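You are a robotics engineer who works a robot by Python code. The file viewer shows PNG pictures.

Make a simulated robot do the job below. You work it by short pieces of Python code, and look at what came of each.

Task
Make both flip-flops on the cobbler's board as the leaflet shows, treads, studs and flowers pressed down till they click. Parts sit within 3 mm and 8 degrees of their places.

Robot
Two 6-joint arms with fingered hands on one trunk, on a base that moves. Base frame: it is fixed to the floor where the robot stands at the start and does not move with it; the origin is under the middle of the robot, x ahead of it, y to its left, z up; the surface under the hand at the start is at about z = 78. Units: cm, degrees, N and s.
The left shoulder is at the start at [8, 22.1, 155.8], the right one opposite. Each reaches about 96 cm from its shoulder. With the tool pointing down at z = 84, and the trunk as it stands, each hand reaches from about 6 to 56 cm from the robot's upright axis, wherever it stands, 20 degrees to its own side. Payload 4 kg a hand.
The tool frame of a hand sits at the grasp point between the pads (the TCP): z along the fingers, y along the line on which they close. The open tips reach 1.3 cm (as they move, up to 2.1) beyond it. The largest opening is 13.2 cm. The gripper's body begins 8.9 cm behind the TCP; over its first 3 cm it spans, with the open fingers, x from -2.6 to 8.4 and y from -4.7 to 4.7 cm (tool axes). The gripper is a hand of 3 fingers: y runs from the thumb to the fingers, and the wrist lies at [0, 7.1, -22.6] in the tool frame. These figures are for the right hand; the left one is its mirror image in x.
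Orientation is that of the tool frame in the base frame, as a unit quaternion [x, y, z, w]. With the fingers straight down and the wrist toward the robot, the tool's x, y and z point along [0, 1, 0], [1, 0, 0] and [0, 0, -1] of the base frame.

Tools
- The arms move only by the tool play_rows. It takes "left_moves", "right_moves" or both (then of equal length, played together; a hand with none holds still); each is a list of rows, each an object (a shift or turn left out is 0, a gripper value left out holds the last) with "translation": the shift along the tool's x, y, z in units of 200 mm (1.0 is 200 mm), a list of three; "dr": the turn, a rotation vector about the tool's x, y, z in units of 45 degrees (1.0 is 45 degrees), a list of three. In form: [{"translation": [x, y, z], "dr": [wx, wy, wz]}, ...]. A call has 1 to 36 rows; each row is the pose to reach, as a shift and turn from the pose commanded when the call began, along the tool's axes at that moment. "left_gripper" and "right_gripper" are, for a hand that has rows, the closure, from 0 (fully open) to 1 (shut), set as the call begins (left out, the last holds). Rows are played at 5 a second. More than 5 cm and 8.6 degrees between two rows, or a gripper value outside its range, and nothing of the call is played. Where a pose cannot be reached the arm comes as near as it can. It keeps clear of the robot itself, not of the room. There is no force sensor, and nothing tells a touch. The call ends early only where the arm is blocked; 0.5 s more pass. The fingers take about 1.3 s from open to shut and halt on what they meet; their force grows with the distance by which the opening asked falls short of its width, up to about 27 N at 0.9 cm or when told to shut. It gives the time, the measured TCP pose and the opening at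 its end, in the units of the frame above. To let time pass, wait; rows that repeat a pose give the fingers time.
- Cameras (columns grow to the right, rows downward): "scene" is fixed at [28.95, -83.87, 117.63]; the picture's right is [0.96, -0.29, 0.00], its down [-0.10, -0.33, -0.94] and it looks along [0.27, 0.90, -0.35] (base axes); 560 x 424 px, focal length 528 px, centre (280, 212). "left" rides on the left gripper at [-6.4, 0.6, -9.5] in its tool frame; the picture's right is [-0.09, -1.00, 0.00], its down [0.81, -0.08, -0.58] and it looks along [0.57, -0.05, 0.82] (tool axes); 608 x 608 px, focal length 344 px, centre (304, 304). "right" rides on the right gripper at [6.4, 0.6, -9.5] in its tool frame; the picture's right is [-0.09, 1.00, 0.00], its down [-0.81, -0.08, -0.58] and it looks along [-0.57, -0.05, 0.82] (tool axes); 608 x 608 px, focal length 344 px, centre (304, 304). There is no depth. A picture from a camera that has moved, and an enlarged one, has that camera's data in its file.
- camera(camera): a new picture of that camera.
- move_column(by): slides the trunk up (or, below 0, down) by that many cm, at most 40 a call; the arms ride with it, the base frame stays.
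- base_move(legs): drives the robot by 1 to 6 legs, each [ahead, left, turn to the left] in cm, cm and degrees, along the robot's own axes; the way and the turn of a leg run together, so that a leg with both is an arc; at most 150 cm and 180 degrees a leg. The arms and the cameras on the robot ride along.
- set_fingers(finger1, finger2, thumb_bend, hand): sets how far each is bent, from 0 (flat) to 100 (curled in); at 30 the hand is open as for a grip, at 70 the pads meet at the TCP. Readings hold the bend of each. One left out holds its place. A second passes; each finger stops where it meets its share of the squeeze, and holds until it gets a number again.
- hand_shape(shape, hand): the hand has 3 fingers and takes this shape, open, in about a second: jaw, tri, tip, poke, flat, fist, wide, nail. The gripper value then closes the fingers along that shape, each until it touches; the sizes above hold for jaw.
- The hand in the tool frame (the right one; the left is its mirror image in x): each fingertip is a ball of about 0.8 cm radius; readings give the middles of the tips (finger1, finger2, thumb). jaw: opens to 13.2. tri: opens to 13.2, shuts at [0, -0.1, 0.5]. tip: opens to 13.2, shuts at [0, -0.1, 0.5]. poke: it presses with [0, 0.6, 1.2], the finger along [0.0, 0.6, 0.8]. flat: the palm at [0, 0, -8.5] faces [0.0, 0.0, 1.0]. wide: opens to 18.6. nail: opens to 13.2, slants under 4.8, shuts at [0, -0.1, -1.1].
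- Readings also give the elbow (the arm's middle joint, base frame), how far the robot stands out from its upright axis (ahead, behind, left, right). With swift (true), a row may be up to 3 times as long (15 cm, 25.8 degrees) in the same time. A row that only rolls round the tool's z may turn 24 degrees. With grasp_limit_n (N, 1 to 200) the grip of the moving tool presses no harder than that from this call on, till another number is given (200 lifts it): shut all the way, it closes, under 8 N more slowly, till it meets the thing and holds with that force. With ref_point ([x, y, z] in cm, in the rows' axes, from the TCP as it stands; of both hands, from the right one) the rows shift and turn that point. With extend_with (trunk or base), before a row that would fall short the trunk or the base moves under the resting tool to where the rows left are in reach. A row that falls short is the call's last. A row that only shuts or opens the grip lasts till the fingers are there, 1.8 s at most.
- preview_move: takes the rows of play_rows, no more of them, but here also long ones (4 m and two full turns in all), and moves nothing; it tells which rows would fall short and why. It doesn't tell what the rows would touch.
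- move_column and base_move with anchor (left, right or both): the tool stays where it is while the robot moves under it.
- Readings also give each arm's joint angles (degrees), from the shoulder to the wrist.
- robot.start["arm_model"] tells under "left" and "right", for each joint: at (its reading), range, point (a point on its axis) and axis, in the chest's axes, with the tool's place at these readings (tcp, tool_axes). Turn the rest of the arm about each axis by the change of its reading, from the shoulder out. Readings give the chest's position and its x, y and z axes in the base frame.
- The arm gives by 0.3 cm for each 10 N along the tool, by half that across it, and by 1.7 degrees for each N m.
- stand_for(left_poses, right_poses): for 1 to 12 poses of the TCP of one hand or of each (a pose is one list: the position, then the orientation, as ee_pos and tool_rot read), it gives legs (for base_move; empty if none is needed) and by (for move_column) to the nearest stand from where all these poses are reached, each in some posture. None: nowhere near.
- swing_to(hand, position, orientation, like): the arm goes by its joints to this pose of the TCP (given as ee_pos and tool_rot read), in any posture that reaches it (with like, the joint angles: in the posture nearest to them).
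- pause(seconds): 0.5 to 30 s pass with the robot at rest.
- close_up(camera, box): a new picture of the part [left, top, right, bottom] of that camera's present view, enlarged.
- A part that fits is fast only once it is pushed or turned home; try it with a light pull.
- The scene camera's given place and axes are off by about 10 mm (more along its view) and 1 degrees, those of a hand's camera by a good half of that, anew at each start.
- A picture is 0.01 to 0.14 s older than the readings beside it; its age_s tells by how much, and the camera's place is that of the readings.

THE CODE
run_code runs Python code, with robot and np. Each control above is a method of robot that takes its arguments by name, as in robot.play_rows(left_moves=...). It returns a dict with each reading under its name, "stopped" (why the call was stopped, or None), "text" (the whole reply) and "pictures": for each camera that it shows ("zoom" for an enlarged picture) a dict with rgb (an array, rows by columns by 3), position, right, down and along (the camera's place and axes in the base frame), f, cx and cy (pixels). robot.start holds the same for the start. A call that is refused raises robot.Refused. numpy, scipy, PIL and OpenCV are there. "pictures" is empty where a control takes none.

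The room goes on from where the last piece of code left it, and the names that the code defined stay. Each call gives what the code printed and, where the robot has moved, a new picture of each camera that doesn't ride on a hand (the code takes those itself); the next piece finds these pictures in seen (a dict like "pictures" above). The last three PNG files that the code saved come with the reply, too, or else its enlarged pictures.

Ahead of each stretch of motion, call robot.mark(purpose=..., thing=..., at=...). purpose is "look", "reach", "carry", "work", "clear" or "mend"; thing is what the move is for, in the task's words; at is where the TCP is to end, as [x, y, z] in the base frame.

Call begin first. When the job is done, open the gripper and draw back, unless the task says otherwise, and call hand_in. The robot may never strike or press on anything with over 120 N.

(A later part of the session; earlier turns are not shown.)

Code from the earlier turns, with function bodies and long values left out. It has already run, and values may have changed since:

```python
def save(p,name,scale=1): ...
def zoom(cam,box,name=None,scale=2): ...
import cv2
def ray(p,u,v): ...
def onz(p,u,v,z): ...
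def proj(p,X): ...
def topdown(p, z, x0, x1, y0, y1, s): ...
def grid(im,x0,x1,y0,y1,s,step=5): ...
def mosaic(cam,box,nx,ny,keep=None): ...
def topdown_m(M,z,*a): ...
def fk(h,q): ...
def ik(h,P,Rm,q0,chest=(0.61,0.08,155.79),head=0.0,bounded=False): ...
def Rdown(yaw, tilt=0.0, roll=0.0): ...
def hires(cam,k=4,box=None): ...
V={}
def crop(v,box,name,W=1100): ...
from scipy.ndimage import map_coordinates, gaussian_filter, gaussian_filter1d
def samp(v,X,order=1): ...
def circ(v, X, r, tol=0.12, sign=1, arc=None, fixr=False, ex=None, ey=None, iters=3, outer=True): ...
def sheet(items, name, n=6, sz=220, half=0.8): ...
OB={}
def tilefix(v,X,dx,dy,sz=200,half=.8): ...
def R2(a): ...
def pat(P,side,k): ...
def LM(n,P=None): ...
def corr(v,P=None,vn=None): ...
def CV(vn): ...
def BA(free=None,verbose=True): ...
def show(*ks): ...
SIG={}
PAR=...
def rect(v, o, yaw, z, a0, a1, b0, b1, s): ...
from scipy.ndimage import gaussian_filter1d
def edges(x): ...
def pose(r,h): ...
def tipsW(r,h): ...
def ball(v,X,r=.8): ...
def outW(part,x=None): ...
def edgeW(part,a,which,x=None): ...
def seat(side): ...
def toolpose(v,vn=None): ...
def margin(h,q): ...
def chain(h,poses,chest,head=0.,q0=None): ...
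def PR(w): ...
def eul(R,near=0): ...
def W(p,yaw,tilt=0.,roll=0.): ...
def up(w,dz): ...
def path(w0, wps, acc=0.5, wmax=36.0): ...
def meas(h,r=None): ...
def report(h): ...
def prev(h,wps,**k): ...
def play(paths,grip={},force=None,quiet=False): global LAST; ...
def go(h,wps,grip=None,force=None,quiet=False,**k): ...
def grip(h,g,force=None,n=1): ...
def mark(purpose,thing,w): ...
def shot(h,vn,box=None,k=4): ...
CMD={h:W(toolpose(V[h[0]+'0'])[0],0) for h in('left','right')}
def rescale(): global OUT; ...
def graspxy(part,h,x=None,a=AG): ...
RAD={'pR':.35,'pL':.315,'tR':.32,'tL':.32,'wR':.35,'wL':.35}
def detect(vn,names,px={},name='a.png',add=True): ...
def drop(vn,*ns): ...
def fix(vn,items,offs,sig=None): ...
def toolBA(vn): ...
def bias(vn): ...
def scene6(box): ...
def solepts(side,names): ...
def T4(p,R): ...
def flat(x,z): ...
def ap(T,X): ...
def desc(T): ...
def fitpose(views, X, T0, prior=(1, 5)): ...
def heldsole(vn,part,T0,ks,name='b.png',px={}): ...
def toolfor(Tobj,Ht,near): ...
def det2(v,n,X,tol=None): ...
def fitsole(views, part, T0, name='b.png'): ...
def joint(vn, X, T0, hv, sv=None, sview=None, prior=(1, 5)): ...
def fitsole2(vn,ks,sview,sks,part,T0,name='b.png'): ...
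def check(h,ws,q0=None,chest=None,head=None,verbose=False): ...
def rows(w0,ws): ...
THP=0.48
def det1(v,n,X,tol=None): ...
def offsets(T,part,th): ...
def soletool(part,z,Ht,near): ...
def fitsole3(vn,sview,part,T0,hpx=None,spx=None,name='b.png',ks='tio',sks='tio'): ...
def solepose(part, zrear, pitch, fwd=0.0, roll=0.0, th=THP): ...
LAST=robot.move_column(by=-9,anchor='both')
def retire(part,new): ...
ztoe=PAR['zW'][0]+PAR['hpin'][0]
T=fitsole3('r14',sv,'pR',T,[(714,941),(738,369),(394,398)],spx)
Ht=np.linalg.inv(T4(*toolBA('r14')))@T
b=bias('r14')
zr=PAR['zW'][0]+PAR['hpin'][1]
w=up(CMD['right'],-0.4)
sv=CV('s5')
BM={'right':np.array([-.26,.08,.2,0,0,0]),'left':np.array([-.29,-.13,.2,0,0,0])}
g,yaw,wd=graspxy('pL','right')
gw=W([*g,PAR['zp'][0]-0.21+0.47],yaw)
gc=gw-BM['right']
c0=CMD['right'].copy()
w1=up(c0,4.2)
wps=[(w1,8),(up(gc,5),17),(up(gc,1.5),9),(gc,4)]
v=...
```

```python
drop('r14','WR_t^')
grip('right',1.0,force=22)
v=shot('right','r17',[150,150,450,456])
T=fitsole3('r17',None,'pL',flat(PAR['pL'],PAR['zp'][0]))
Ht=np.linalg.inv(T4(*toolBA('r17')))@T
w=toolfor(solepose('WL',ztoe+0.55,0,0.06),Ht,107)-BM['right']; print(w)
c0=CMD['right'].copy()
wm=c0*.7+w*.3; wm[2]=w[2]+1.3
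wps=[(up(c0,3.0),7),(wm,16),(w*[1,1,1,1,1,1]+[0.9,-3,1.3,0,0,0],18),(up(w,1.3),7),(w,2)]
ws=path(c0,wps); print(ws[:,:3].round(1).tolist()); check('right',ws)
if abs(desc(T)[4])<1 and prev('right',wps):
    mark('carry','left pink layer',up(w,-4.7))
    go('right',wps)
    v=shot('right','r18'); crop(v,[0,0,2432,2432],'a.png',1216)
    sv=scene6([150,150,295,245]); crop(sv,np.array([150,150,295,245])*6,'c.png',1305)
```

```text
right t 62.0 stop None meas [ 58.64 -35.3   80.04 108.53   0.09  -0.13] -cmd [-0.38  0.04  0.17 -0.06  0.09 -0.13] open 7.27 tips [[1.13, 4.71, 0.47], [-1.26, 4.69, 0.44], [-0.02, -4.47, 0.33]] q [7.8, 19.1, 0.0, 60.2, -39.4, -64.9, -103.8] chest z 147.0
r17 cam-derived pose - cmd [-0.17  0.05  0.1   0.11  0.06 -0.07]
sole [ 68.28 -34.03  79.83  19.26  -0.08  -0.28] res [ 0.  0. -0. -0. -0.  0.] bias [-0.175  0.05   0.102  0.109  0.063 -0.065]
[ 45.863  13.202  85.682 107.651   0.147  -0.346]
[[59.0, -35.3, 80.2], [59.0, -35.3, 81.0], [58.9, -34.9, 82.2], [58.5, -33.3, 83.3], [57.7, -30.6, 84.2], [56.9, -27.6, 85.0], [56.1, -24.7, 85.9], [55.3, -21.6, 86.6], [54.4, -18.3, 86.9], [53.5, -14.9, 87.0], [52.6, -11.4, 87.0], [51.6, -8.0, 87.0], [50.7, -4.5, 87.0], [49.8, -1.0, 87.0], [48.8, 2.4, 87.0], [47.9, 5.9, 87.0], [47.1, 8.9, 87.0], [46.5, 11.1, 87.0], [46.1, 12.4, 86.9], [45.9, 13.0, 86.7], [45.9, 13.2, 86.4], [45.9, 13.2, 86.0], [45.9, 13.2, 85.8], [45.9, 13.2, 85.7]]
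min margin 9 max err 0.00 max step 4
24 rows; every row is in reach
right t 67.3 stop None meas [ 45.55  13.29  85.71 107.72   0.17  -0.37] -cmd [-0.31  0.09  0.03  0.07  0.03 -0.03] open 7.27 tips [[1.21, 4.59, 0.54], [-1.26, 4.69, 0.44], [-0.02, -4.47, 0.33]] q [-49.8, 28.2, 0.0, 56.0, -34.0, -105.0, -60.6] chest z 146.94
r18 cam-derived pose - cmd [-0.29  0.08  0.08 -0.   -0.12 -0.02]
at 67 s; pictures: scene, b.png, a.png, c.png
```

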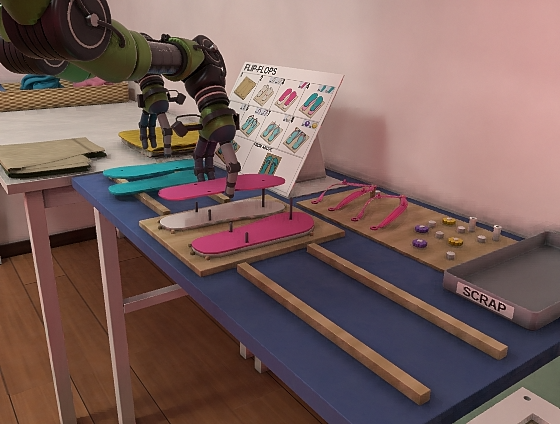

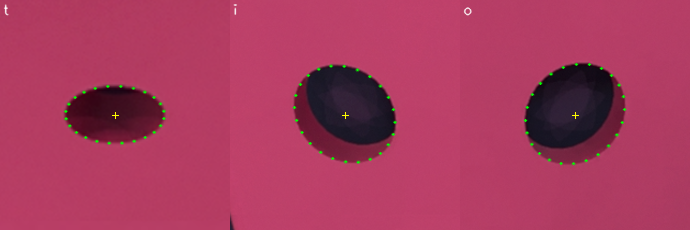

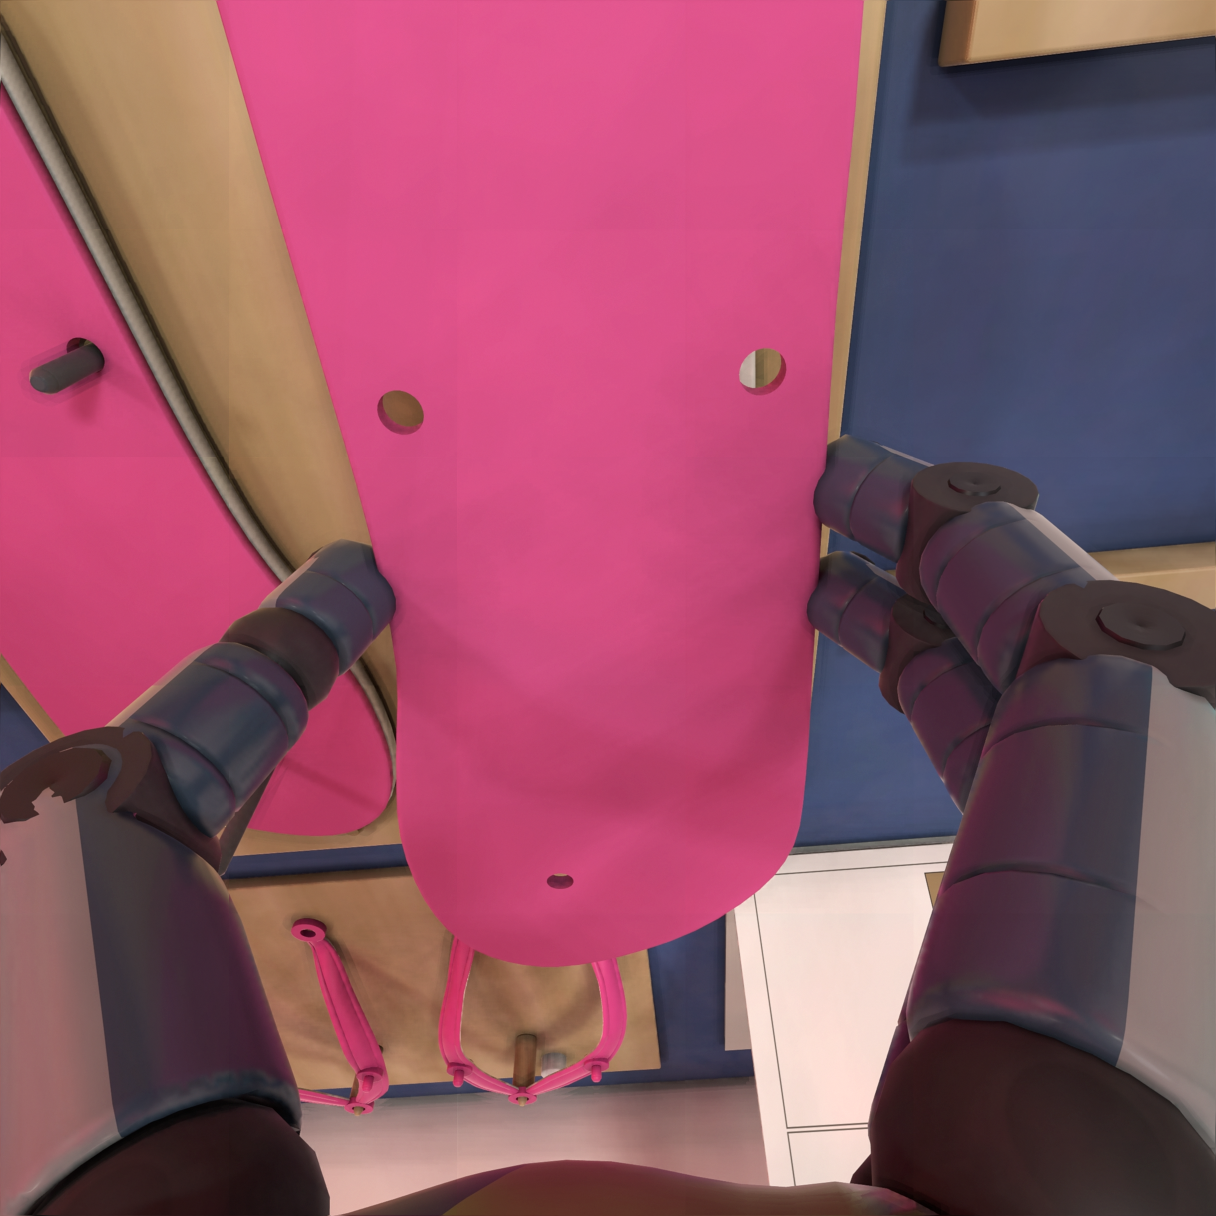

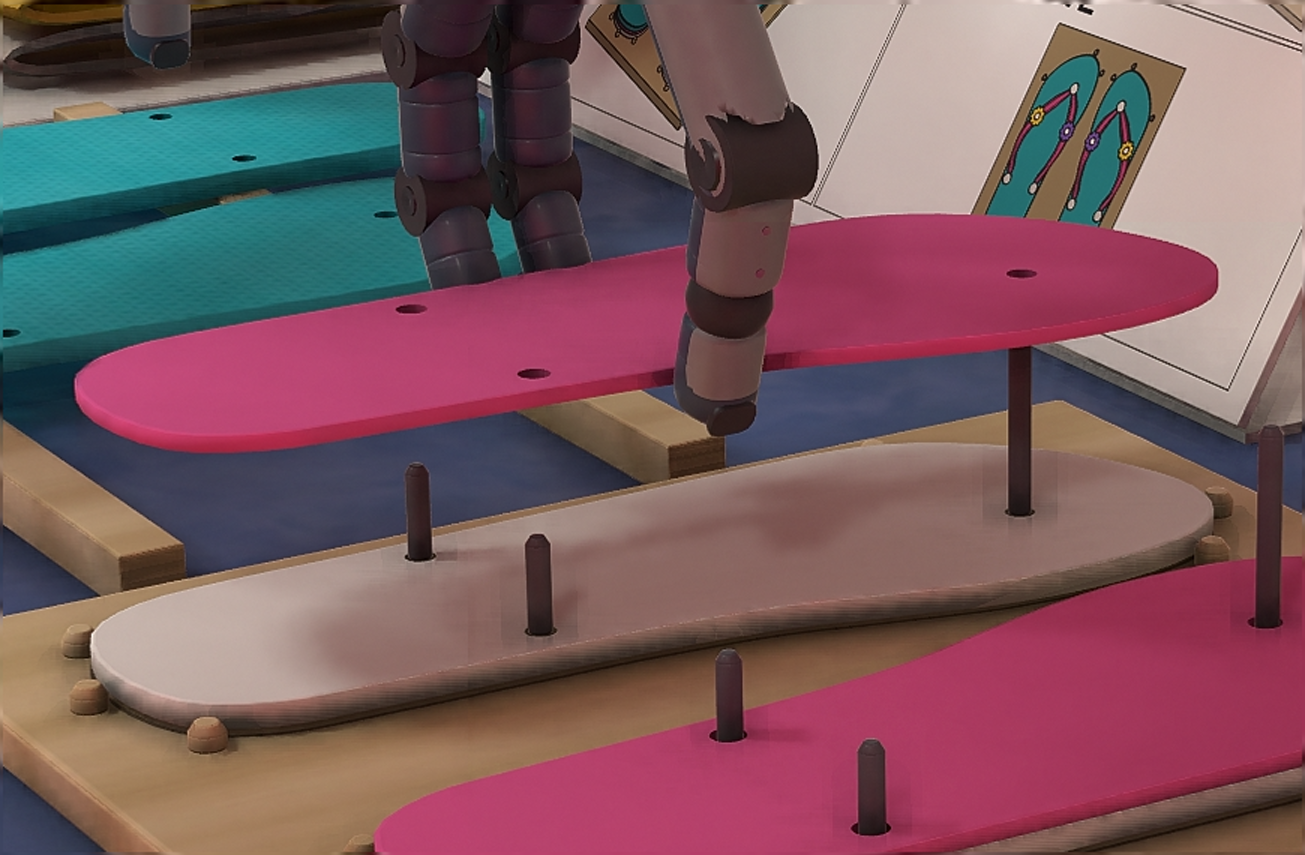

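```python
def pintip(v,X,tol=.3):
    # tip of an upright pin seen from the side: shank edges give the lateral place, the top edge the height
    X=np.array(X,float)
    for it in range(2):
        d=X-v['position']; hd=np.r_[d[:2],0]; L=np.linalg.norm(hd); hd/=L; ex=np.cross(hd,[0,0,1.]); sl=-d[2]/L
        xs=np.arange(-.7,.7001,.005); zs=np.linspace(-.75,-.35,9)
        I=np.log(samp(v,X+xs[None,:,None]*ex+zs[:,None,None]*np.array([0,0,1.]))+12)
        G=np.linalg.norm(gaussian_filter1d(I,4,axis=1,order=1),axis=-1).mean(0)
        best=max((np.sqrt(G[i-k]*G[i+k]),i,k) for i in range(140-int(tol/.005),140+int(tol/.005)) for k in range(46,56))
        X=X+xs[best[1]]*ex
        zs=np.arange(-.25,.3,.005); I=np.log(samp(v,X+np.linspace(-.06,.06,7)[:,None,None]*ex+zs[None,:,None]*np.array([0,0,1.]))+12)
        G=np.linalg.norm(gaussian_filter1d(I.mean(0),4,axis=0,order=1),axis=-1)
        X=X+[0,0,zs[np.argmax(G)]-0.105*sl]
    return dict(X=X,uv=proj(v,X),r=.115,q=0,wid=best[2]*.01)
V['s6']=hires('scene',6,[150,150,295,245]); sv=CV('s6')
retire('WR','WR2'); items=[]
for part,ks in(('WR','tio'),('WL','io')):
    for k in ks:
        n=part+'_'+k+'^'; c=pintip(sv,LM(n)); items.append((n,sv,c)); OB['s6',n]=c['uv']; SIG['s6',n]=.18; print(n,c['X']-LM(n),c['wid'])
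sheet(items,'a.png',7,200)
it=detect('r18',['ringAl','WR_i^'],px={'WR_i^':(38,380)},name='c.png')
BA(free=['WR','e_r18']); show('WR','WR2')
T=fitsole3('r18',sv,'pL',T4(*toolBA('r18'))@Ht,[(560,881),(401,412),(762,371)],np.array([(1021,274),(534,374),(411,309)])/1.5+[900,900])
offsets(T,'WL',THP)
```

```text
WR_t^ [-0.019  0.006  0.004] 0.49
WR_i^ [-0.005  0.001  0.033] 0.52
WR_o^ [ 0.01  -0.002  0.003] 0.51
WL_i^ [0.    0.    0.014] 0.52
WL_o^ [ 0.005 -0.001 -0.002] 0.49
ringAl d [ 0.03 -0.02] r 0.323 q 0.007
WR_i^ d [-0.05 -0.08] r 0.115 q 0.030
cost 29.0 n 330
WR [57.883  5.214 16.676] +- [0.023 0.051 0.215]
WR2 [57.907  5.203 16.496] +- None
sole [55.11 14.46 85.55 18.26  0.32 -0.14] res [ 0.  -0.1 -0.2 -0.1  0.4 -0.2  1.  -0.2  1.3  0.1  1.3 -0.  -0.9 -0.6  0.2  0.8] bias [-0.241  0.15   0.08  -0.091 -0.037  0.023]
hole bottoms - pin tips
 [[0.11 0.1  0.38]
 [0.11 0.09 3.07]
 [0.11 0.09 3.06]]
at 67 s; pictures: a.png, c.png, b.png
```

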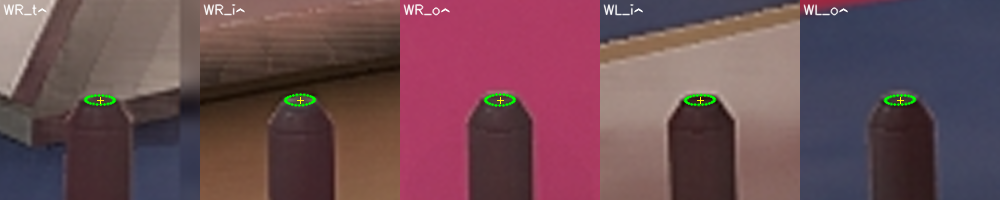

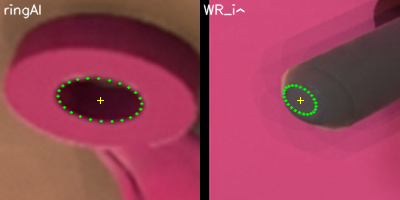

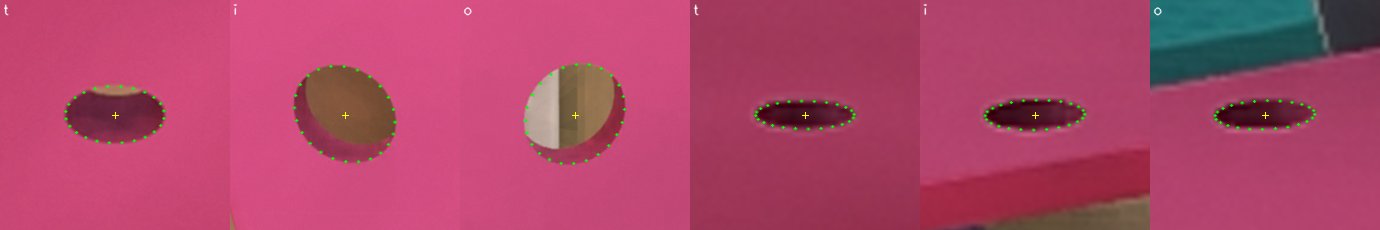

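```python
fix('r18',it,{'WR_i^':(2,4)},sig=.4); BA(free=['WR','e_r18'],verbose=False)
T=fitsole3('r18',sv,'pL',T); o=offsets(T,'WL',THP)
Ht=np.linalg.inv(T4(*toolBA('r18')))@T
w=CMD['right']+np.array([-.02,-.04,-1.3,0,0,0])
go('right',[(w,1.5)],acc=0.3)
v=shot('right','r19',[0,100,608,560]); crop(v,[0,0,2432,2432],'a.png',1216)
sv=scene6([150,160,295,245]); crop(sv,np.array([150,160,295,245])*6,'c.png',1305)
```

```text
sole [55.08 14.45 85.55 18.26  0.28 -0.12] res [-0.  -0.2 -0.2  0.1  0.3 -0.1  0.2 -0.6  0.3  0.4  0.5  0.2 -0.4 -0.2  0.3  0.7] bias [-0.271  0.139  0.081 -0.09  -0.083 -0.021]
hole bottoms - pin tips
 [[0.08 0.09 0.38]
 [0.08 0.08 3.07]
 [0.08 0.08 3.06]]
right t 69.0 stop None meas [ 45.36  13.21  84.56 107.72   0.17  -0.37] -cmd [-0.48  0.05  0.18  0.07  0.03 -0.03] open 7.26 tips [[1.21, 4.59, 0.54], [-1.26, 4.69, 0.44], [-0.02, -4.47, 0.33]] q [-49.8, 28.5, 0.0, 53.3, -33.6, -103.1, -59.2] chest z 146.94
r19 cam-derived pose - cmd [-0.3   0.02  0.12 -0.05 -0.09 -0.04]
at 69 s; pictures: scene, b.png, a.png, c.png
```

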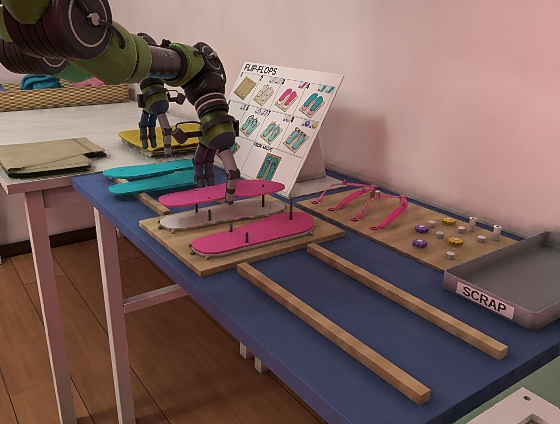

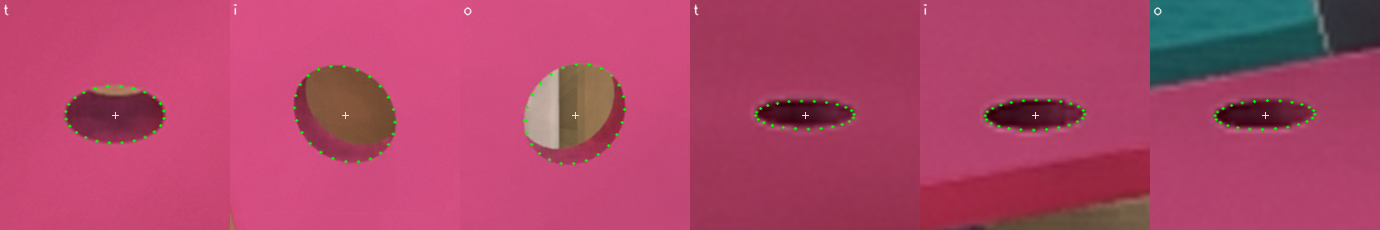

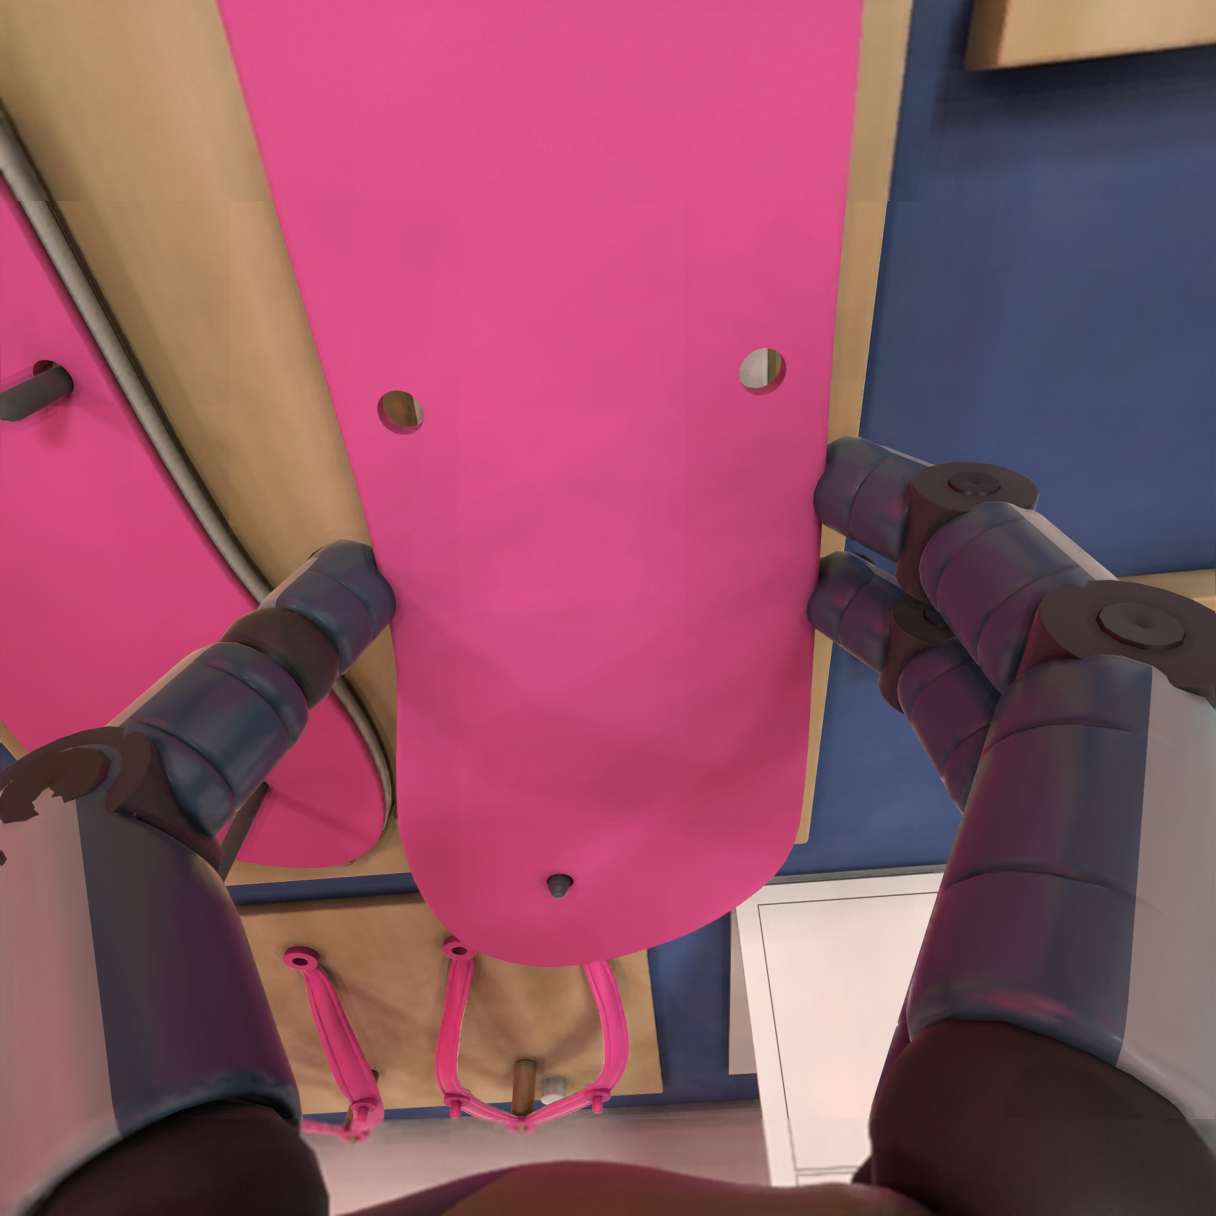

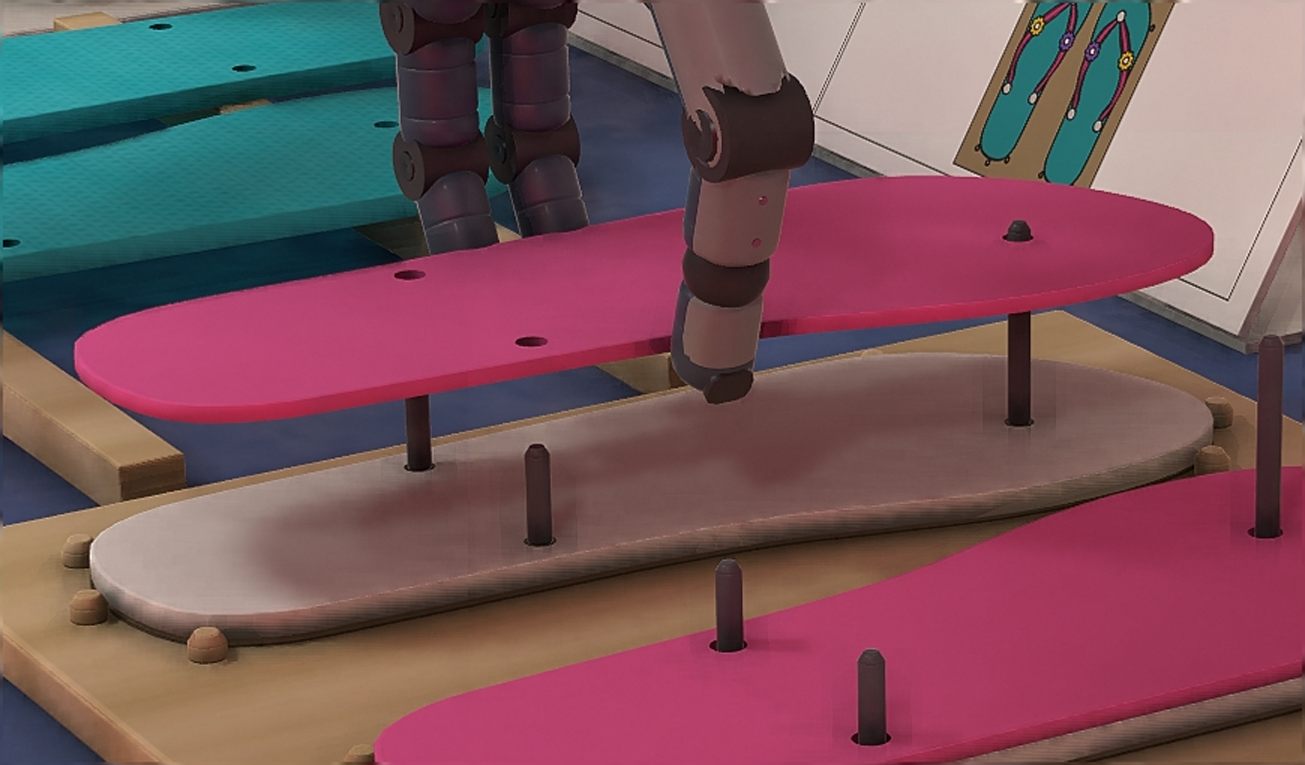

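```python
w=CMD['right']+np.array([.04,.015,-3.25,0,0,0])
go('right',[(up(w,1.7),3),(w,2)],acc=0.3)
p=robot.camera(camera='right')['pictures']['right']; save(p,'a.png',1.6)
sv=scene6([150,175,295,245]); crop(sv,np.array([150,175,295,245])*6,'c.png',1305)
```

```text
right t 71.2 stop None meas [ 45.55  13.14  81.23 107.72   0.17  -0.37] -cmd [-0.33 -0.04  0.1   0.07  0.03 -0.03] open 7.26 tips [[1.21, 4.59, 0.54], [-1.26, 4.69, 0.44], [-0.02, -4.47, 0.33]] q [-49.7, 31.2, 0.0, 43.2, -33.0, -96.8, -55.1] chest z 146.94
at 71 s; pictures: scene, a.png, c.png
```

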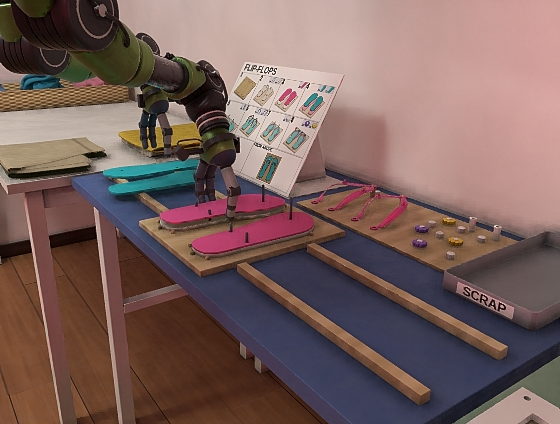

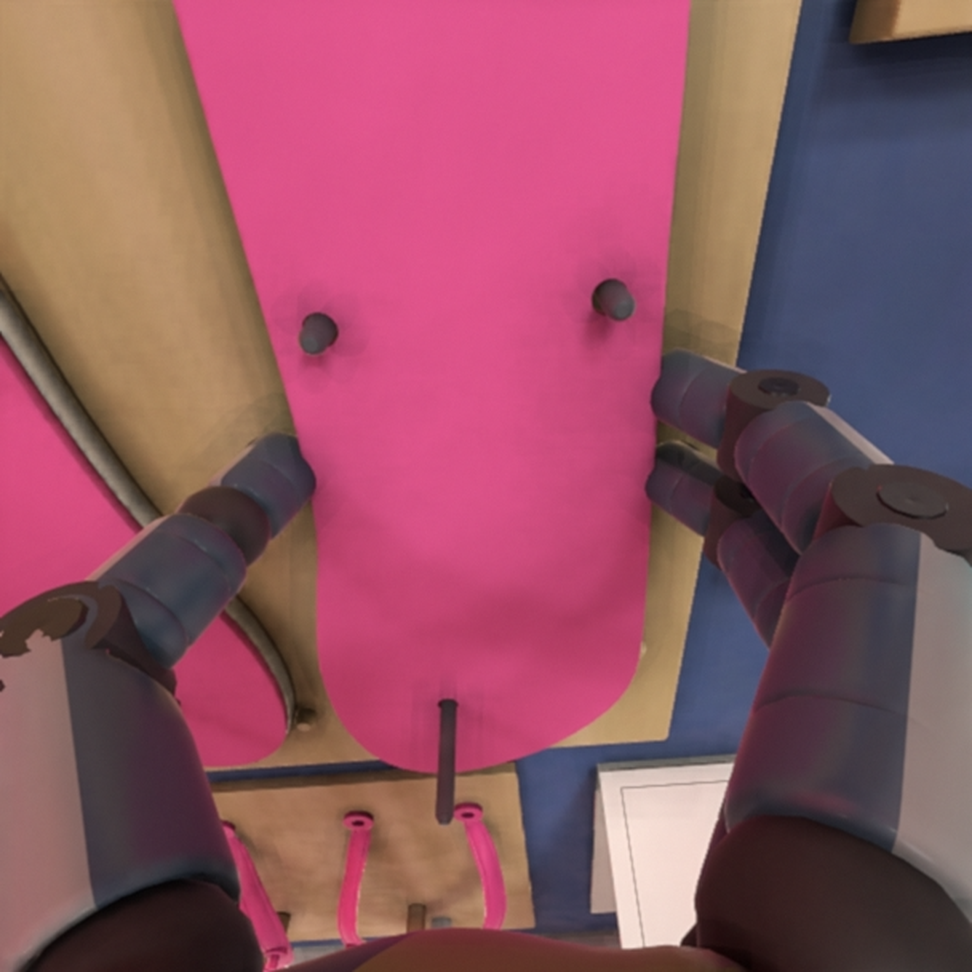

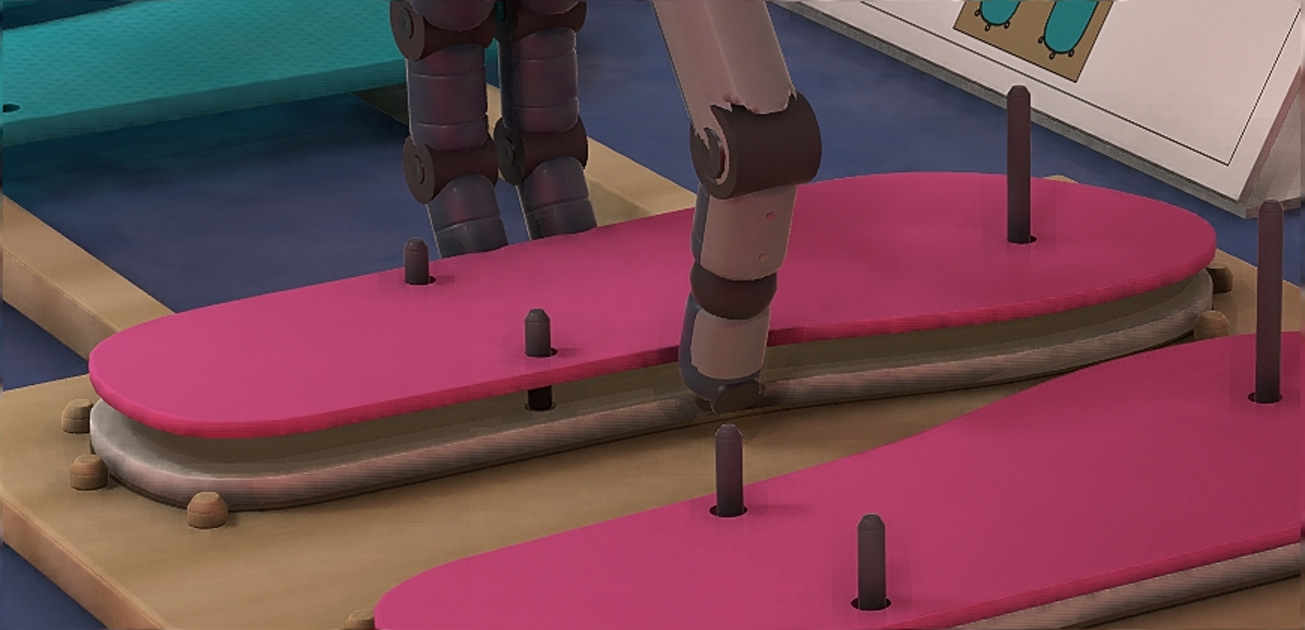

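```python
mark('clear','left pink layer',up(CMD['right'],5))
grip('right',0.29)
sv=scene6([150,175,295,245]); crop(sv,np.array([150,175,295,245])*6,'c.png',1305)
gT,yT,_=graspxy('tL','left'); gR_,yR_,_=graspxy('tR','left')
gsL,ysL,_=graspxy('tL','left',PAR['WL']); gsR,ysR,_=graspxy('tR','left',PAR['WR'])
for dz in(0,3,5,7):
    ch=np.array(LAST['chest position'])+[0,0,dz]; print('dz',dz)
    c0=W([*gT,80.2],yT); ro=-20
    wl=[(up(c0,3),7),(W([41,45,86],65,0,ro*.6),16),(W((43.5,35,87),18,0,ro),16),(W([45,23,87.3],-35,0,ro*.8),16),(W([*gsL,87.3],ysL),12),(W([*gsL,81],ysL),5)]
    o=check('left',path(c0,wl,wmax=40),chest=ch); print(o[:,4].round())
    wl=[(W([*gsL,85.5],ysL),8),(W([*gR_,85],yR_),15),(W([*gR_,80.2],yR_),8),(W([*gR_,85],yR_),8),(W([*gsL,87.3],ysL),15),(W([*gsR,87.3],ysR),15),(W([*gsR,81],ysR),5)]
    o=check('left',path(W([*gsL,81],ysL),wl),q0=np.r_[o[-1,:2],0,o[-1,2:6]],chest=ch); print(o[:,4].min().round(),o[-1])
```

```text
right t 72.5 stop None meas [ 45.52  13.17  81.24 107.72   0.17  -0.37] -cmd [-0.36 -0.01  0.11  0.07  0.03 -0.03] open 9.48 tips [[1.22, 5.55, 0.58], [-1.19, 5.59, 0.62], [0.01, -5.68, 0.4]] q [-49.8, 31.2, 0.0, 43.2, -32.9, -96.8, -55.1] chest z 146.94
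dz 0
min margin -5 max err 0.00 max step 6
[-105. -106. -108. -110. -113. -115. -117. -118. -119. -120. -120. -120. -120. -120. -119. -119. -119. -119. -119. -119. -119. -119. -119. -120. -120. -120.
 -119. -118. -117. -115. -114. -112. -111. -110. -110.]
min margin -5 max err 0.00 max step 5
-120.0 [ -33.287   26.023   50.681  -25.735 -107.678  -41.366    0.       7.322]
dz 3
min margin -0 max err 0.00 max step 6
[-100. -101. -103. -106. -108. -110. -112. -113. -114. -115. -115. -115. -115. -115. -114. -114. -114. -114. -114. -114. -114. -114. -114. -115. -115. -115.
 -115. -114. -112. -111. -109. -108. -106. -105. -105.]
min margin -1 max err 0.00 max step 5
-116.0 [ -33.295   29.316   39.773  -24.904 -100.796  -38.002    0.      14.204]
dz 5
min margin 3 max err 0.00 max step 6
[ -96.  -98. -100. -102. -105. -107. -109. -110. -111. -112. -112. -112. -112. -111. -111. -111. -111. -111. -111. -111. -110. -110. -111. -112. -112. -112.
 -112. -111. -109. -108. -106. -104. -103. -102. -102.]
min margin 3 max err 0.00 max step 6
-112.0 [-33.299  33.427  28.622 -24.508 -94.401 -35.031   0.     20.599]
dz 7
min margin 6 max err 0.00 max step 6
[ -93.  -94.  -97.  -99. -101. -103. -105. -106. -107. -108. -109. -109. -108. -108. -107. -107. -107. -108. -108. -108. -107. -107. -108. -108. -109. -109.
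 -109. -108. -106. -104. -103. -101.  -99.  -98.  -98.]
min margin 6 max err 0.44 max step 14
-109.0 [-33.259  40.014  12.09  -24.534 -84.463 -30.755   0.437  10.09 ]
at 72 s; pictures: scene, c.png
```

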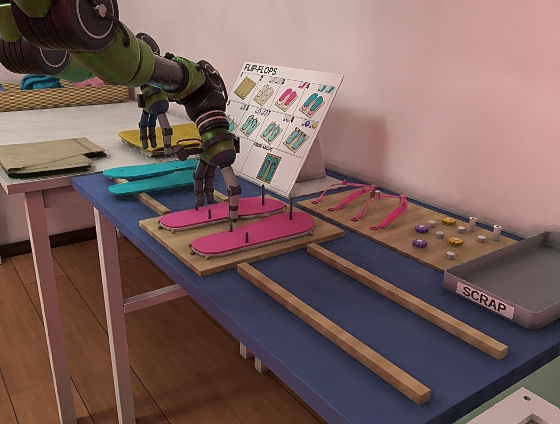

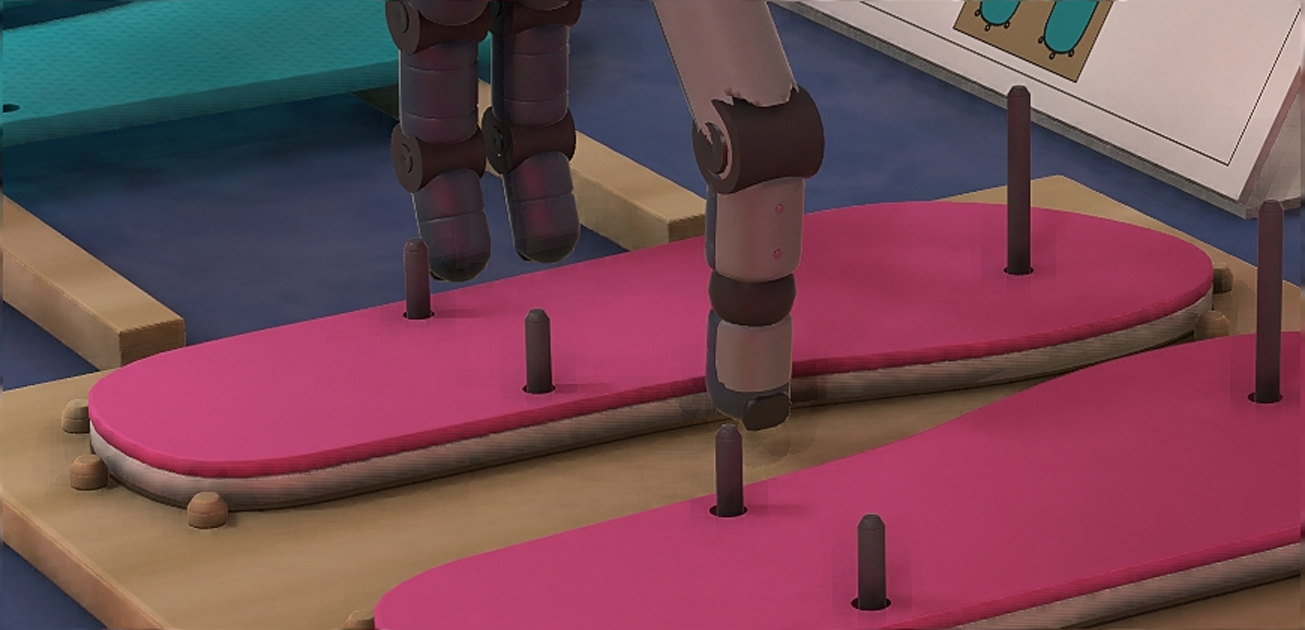

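```python
z0=LAST['chest position'][2]
LAST=robot.move_column(by=5,anchor='left'); print(LAST['stopped'],LAST['chest position'][2]-z0)
CMD['right'][2]+=5
report('right'); report('left')
park=W([57,-22,91],107)
gw=W([*gT,PAR['zt'][0]-0.33+0.47],yT); gc=gw-BM['left']-[-.03,0,.05,0,0,0]
wr=[(W([49,3,88],107),17),(park,17)]; wl=[(up(gc,1.5),7),(gc,4)]
if prev('right',wr) and prev('left',wl):
    mark('reach','left tread',gw)
    play({'right':path(CMD['right'],wr),'left':path(CMD['left'],wl)})
    v=shot('left','l6',[100,100,608,560]); crop(v,[0,0,2432,2432],'a.png',1216)
    it=detect('l6',['tL_t','tL_i','tL_o'],name='b.png'); BA(free=['e_l6']); print(bias('l6'))
    p,R=toolBA('l6'); Tp=p+np.array(LAST['left_fingertips'])@R.T; print(Tp,[round(np.linalg.norm(outW('tL')-t[:2],axis=1).min(),2) for t in Tp])
```

```text
None 4.819999999999993
right t 73.8 stop None meas [ 45.45  13.15  86.28 107.72   0.17  -0.37] -cmd [-0.43 -0.03  0.15  0.07  0.03 -0.03] open 9.45 tips [[1.22, 5.55, 0.58], [-1.19, 5.59, 0.62], [0.01, -5.68, 0.4]] q [-49.8, 31.1, 0.0, 43.5, -33.0, -97.0, -55.3] chest z 151.76
left t 73.8 stop None meas [ 37.48  50.41  85.05 108.53  -0.09   0.13] -cmd [-0.38 -0.03  0.15 -0.17 -0.09  0.13] open 9.26 tips [[-1.21, 5.3, 0.63], [1.15, 5.35, 0.6], [-0.05, -5.55, 0.46]] q [52.2, 10.5, 0.0, 72.7, 33.9, -105.2, 59.0] chest z 151.76
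14 rows; every row is in reach
7 rows; every row is in reach
right t 77.1 stop None meas [ 56.69 -22.18  91.22 107.14   0.02   0.11] -cmd [-0.31 -0.18  0.22  0.14  0.02  0.11] open 9.45 tips [[1.22, 5.55, 0.58], [-1.19, 5.59, 0.62], [0.01, -5.68, 0.4]] q [-8.2, 13.6, 0.0, 78.8, -39.6, -86.0, -98.4] chest z 151.77
left t 77.1 stop None meas [ 37.69  50.22  80.18 108.53  -0.09   0.13] -cmd [-0.31 -0.17  0.19 -0.13 -0.09  0.13] open 9.26 tips [[-1.21, 5.3, 0.63], [1.15, 5.35, 0.6], [-0.05, -5.55, 0.46]] q [52.1, 13.4, 0.0, 60.3, 32.9, -97.2, 53.8] chest z 151.77
l6 cam-derived pose - cmd [-0.32 -0.08  0.39  0.09  0.15  0.16]
tL_t d [ 0.02 -0.06] r 0.343 q 0.027
tL_i d [0.03 0.01] r 0.343 q 0.008
tL_o d [ 0.07 -0.06] r 0.343 q 0.007
cost 36.6 n 336
[-0.396 -0.073  0.281 -0.093  0.478  0.065]
[[37.054 55.724 79.624]
 [34.802 55.02  79.674]
 [39.411 45.07  79.816]] [np.float64(1.56), np.float64(1.3), np.float64(1.52)]
at 77 s; pictures: scene, a.png, b.png
```

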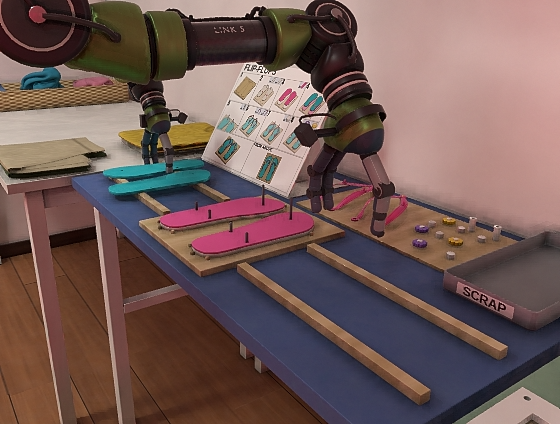

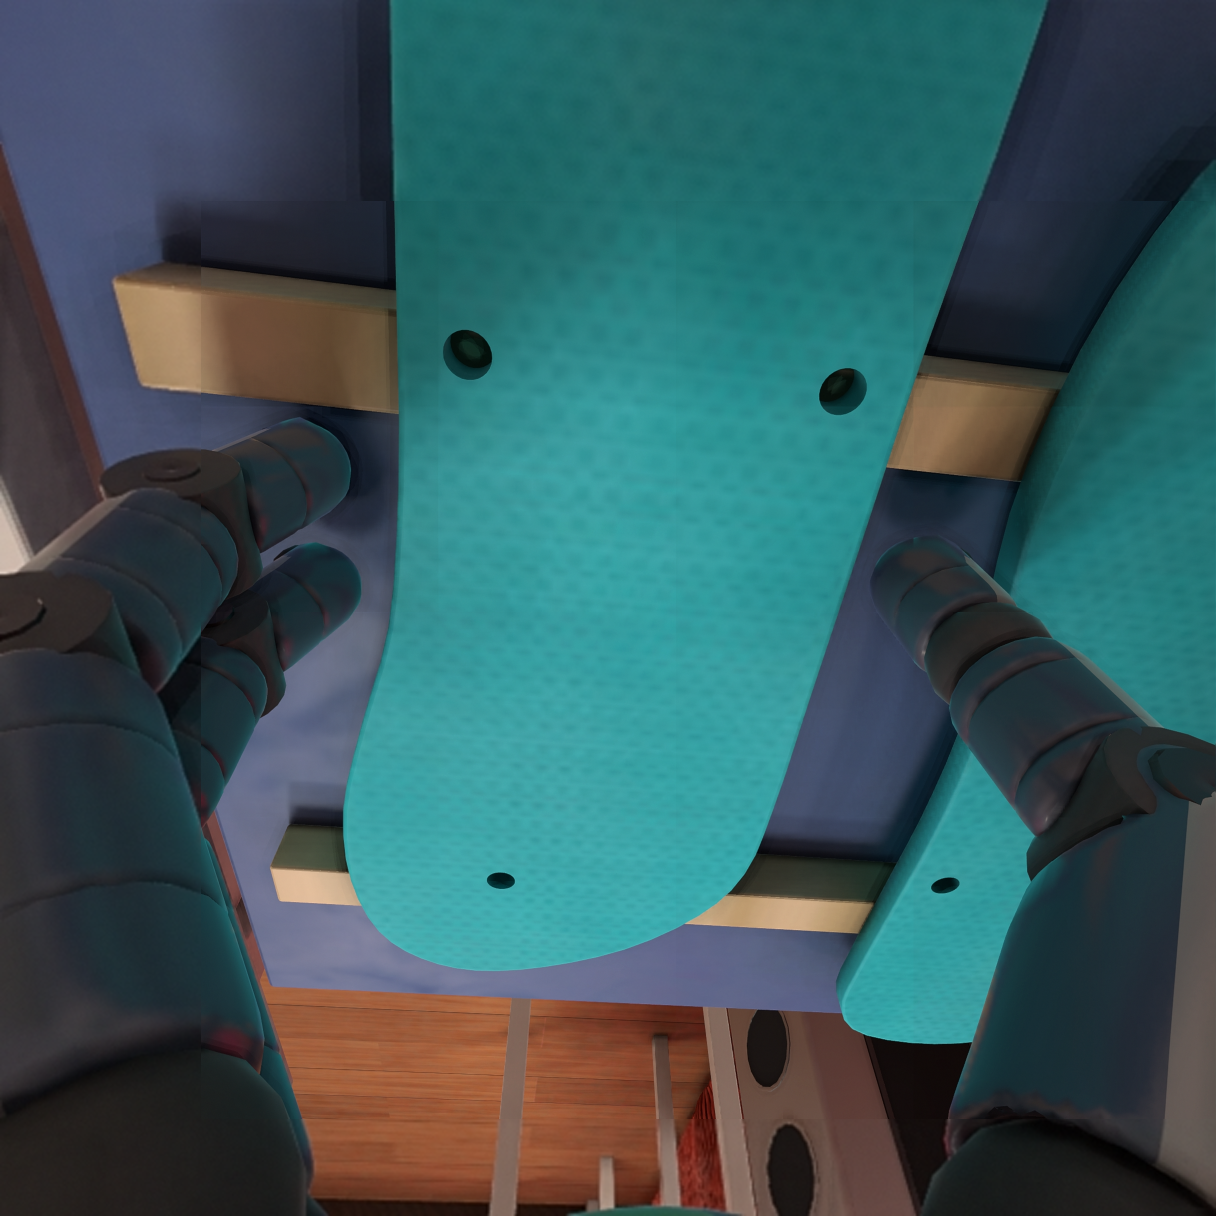

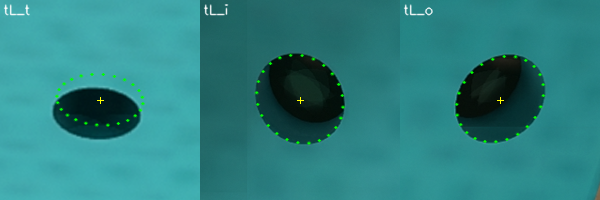

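```python
from scipy import ndimage as ndi
def holeinit(v,X,r,ex=np.array([1,0,0.]),ey=np.array([0,1,0.]),half=1.1):
    g=np.arange(-half,half,.02); P=X+g[:,None,None]*ex+g[None,:,None]*ey
    I=np.log(samp(v,P)+12); I=gaussian_filter(I,(1,1,0))
    dd=np.hypot(g[:,None],g[None,:]); bg=np.median(I[dd<0.9],axis=0)
    D=np.minimum(np.linalg.norm(I-bg,axis=-1),.35)
    k=np.arange(-30,31)*.02; kd=np.hypot(k[:,None],k[None,:]); K=(kd<r)/(kd<r).sum()-((kd>r+.03)&(kd<r+.2))/((kd>r+.03)&(kd<r+.2)).sum()
    C=cv2.filter2D(D,-1,K); C[dd>half-.35]=-1; i,j=np.unravel_index(np.argmax(C),C.shape); return P[i,j]
def hole(v,X,r,ex=np.array([1,0,0.]),ey=np.array([0,1,0.]),init=True):
    if init: X=holeinit(v,X,r,ex,ey,half=1.1 if v['cam']!='scene' else 1.4)
    return circ(v,X,r,tol=.09,sign=0,fixr=True,ex=ex,ey=ey)
det1_old=det1
def det1(v,n,X,tol=None):
    key=n[0].lower()+n[1:2]
    if key in('pR','pL','tR','tL') and n[-1]!='^' and n[2]=='_': return hole(v,X,RAD[key])
    return det1_old(v,n,X,tol)
def fitsole3(vn,sview,part,T0,name='b.png',ks='tio',sks='tio'):
    X=solepts(part[1],['t','i','o']); T=T0; hi=['tio'.index(k) for k in ks]; si=['tio'.index(k) for k in sks]
    for rep in range(3):
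        items=[];o=[]
        for vv,ii in((CV(vn),hi),(sview,si)):
            if vv is None or (rep==0 and vv['cam']=='scene'): o.append(None); continue
            uv=[]
            for k,x in zip(ii,ap(T,X[ii])):
                c=hole(vv,x,RAD[part],T[:3,0],T[:3,1]); items.append(('tio'[k],vv,c)); uv.append(c['uv'])
            o.append((ii,np.array(uv)))
        T,r,sd=joint(vn,X,T if o[1] is not None else T0,o[0],o[1],sview,prior=(1,1.5) if o[1] is None else (3,30))
    sheet(items,name,6,230)
    print('sole',desc(T),'res',np.round(r,1),'bias',bias(vn)); return T
it=detect('l6',['tL_t','tL_i','tL_o','tR_i'],name='a.png'); BA(free=['e_l6']); print(bias('l6'))
grip('left',1.0,force=22)
v=shot('left','l7',[150,150,450,456])
T=fitsole3('l7',None,'tL',flat(PAR['tL'],PAR['zt'][0]))
Ht=np.linalg.inv(T4(*toolBA('l7')))@T
# pins of the left sole as they stand now
V['s7']=hires('scene',6,[150,175,325,262]); sv=CV('s7'); items=[]
for part in('WL','WR'):
    for k in'tio':
        n=part+'_'+k+'^'; c=pintip(sv,LM(n)); items.append((n,sv,c)); print(n,c['X']-LM(n),c['wid'])
sheet(items,'c.png',7,200)
```

```text
tL_t d [-0.18 -0.04] r 0.343 q 0.003
tL_i d [-0.  0.] r 0.343 q 0.003
tL_o d [ 0. -0.] r 0.343 q 0.003
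tR_i d [-0.1  -0.13] r 0.343 q 0.003
cost 32.4 n 338
[-0.407 -0.078  0.234 -0.057  0.023  0.181]
left t 78.5 stop None meas [ 37.7   50.21  80.16 108.53   0.04   0.23] -cmd [-0.3  -0.18  0.17 -0.13  0.04  0.23] open 7.36 tips [[-1.19, 4.46, 0.65], [1.17, 4.75, 0.46], [-0.04, -4.37, 0.42]] q [52.1, 13.4, 0.0, 60.3, 32.9, -97.2, 53.8] chest z 151.77
l7 cam-derived pose - cmd [-0.32 -0.09  0.37  0.09  0.16  0.16]
sole [  28.21   49.31   80.3  -160.74   -0.18    0.35] res [-0. -0.  0.  0.  0. -0.] bias [-0.32  -0.089  0.369  0.086  0.159  0.156]
WL_t^ [-0.024  0.007 -0.   ] 0.53
WL_i^ [-0.005  0.001 -0.006] 0.52
WL_o^ [-0.01   0.001 -0.067] 0.5
WR_t^ [-0.019  0.006 -0.041] 0.53
WR_i^ [0.    0.    0.043] 0.53
WR_o^ [0.    0.    0.008] 0.51
at 79 s; pictures: scene, a.png, b.png, c.png
```

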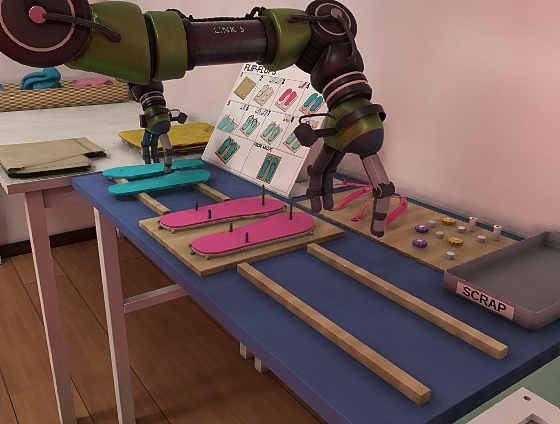

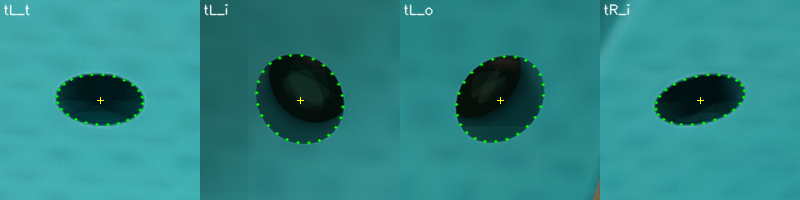

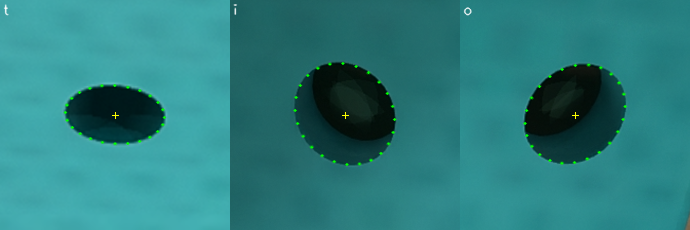

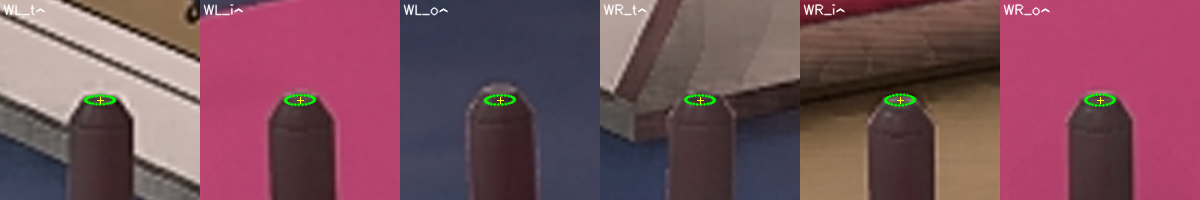

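```python
THT=0.78
w=toolfor(solepose('WL',ztoe+0.6,0,0.06,th=THT),Ht,-72)-BM['left']; print(w)
c0=CMD['left'].copy(); ro=-20
wl=[(up(c0,3),7),(W([41,45,86],65,0,ro*.6),16),(W((43.5,35,87),18,0,ro),16),(W([45,23,87.0],-35,0,ro*.8),16),(up(w,1.1)+[-.3,1.5,0,5,0,-2],12),(up(w,1.1),5),(w,2)]
ws=path(c0,wl,wmax=40); check('left',ws)
if prev('left',wl,wmax=40):
    mark('carry','left tread',up(w,-4.6))
    go('left',wl,wmax=40)
    v=shot('left','l8'); crop(v,[0,0,2432,2432],'a.png',1216)
    sv=scene6([150,150,295,245]); crop(sv,np.array([150,150,295,245])*6,'c.png',1305)
    T=fitsole3('l8',sv,'tL',T4(*toolBA('l8'))@Ht); o=offsets(T,'WL',THT)
```

```text
[ 45.864  13.687  85.945 -72.313  -0.023  -0.193]
min margin 3 max err 0.00 max step 6
32 rows; every row is in reach
left t 86.0 stop None meas [ 45.56  13.61  86.23 -72.39  -0.26  -0.19] -cmd [-0.3  -0.08  0.28 -0.08 -0.24  0.  ] open 7.3 tips [[-1.21, 4.53, 0.48], [1.12, 4.65, 0.53], [-0.04, -4.37, 0.42]] q [-20.9, 7.1, 0.0, 79.0, -32.1, -110.1, -56.2] chest z 151.84
l8 cam-derived pose - cmd [-0.25 -0.08  0.3  -0.04 -0.05 -0.1 ]
sole [55.14 14.42 85.96 18.26  0.8  -0.09] res [ 0.  -0.1 -0.1  0.   0.   0.1  0.3 -0.6 -0.3  0.1 -0.1  0.2] bias [-0.227 -0.103  0.229 -0.042 -0.103 -0.097]
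hole bottoms - pin tips
 [[0.13 0.06 0.5 ]
 [0.13 0.05 3.29]
 [0.13 0.05 3.29]]
at 86 s; pictures: scene, a.png, c.png, b.png
```

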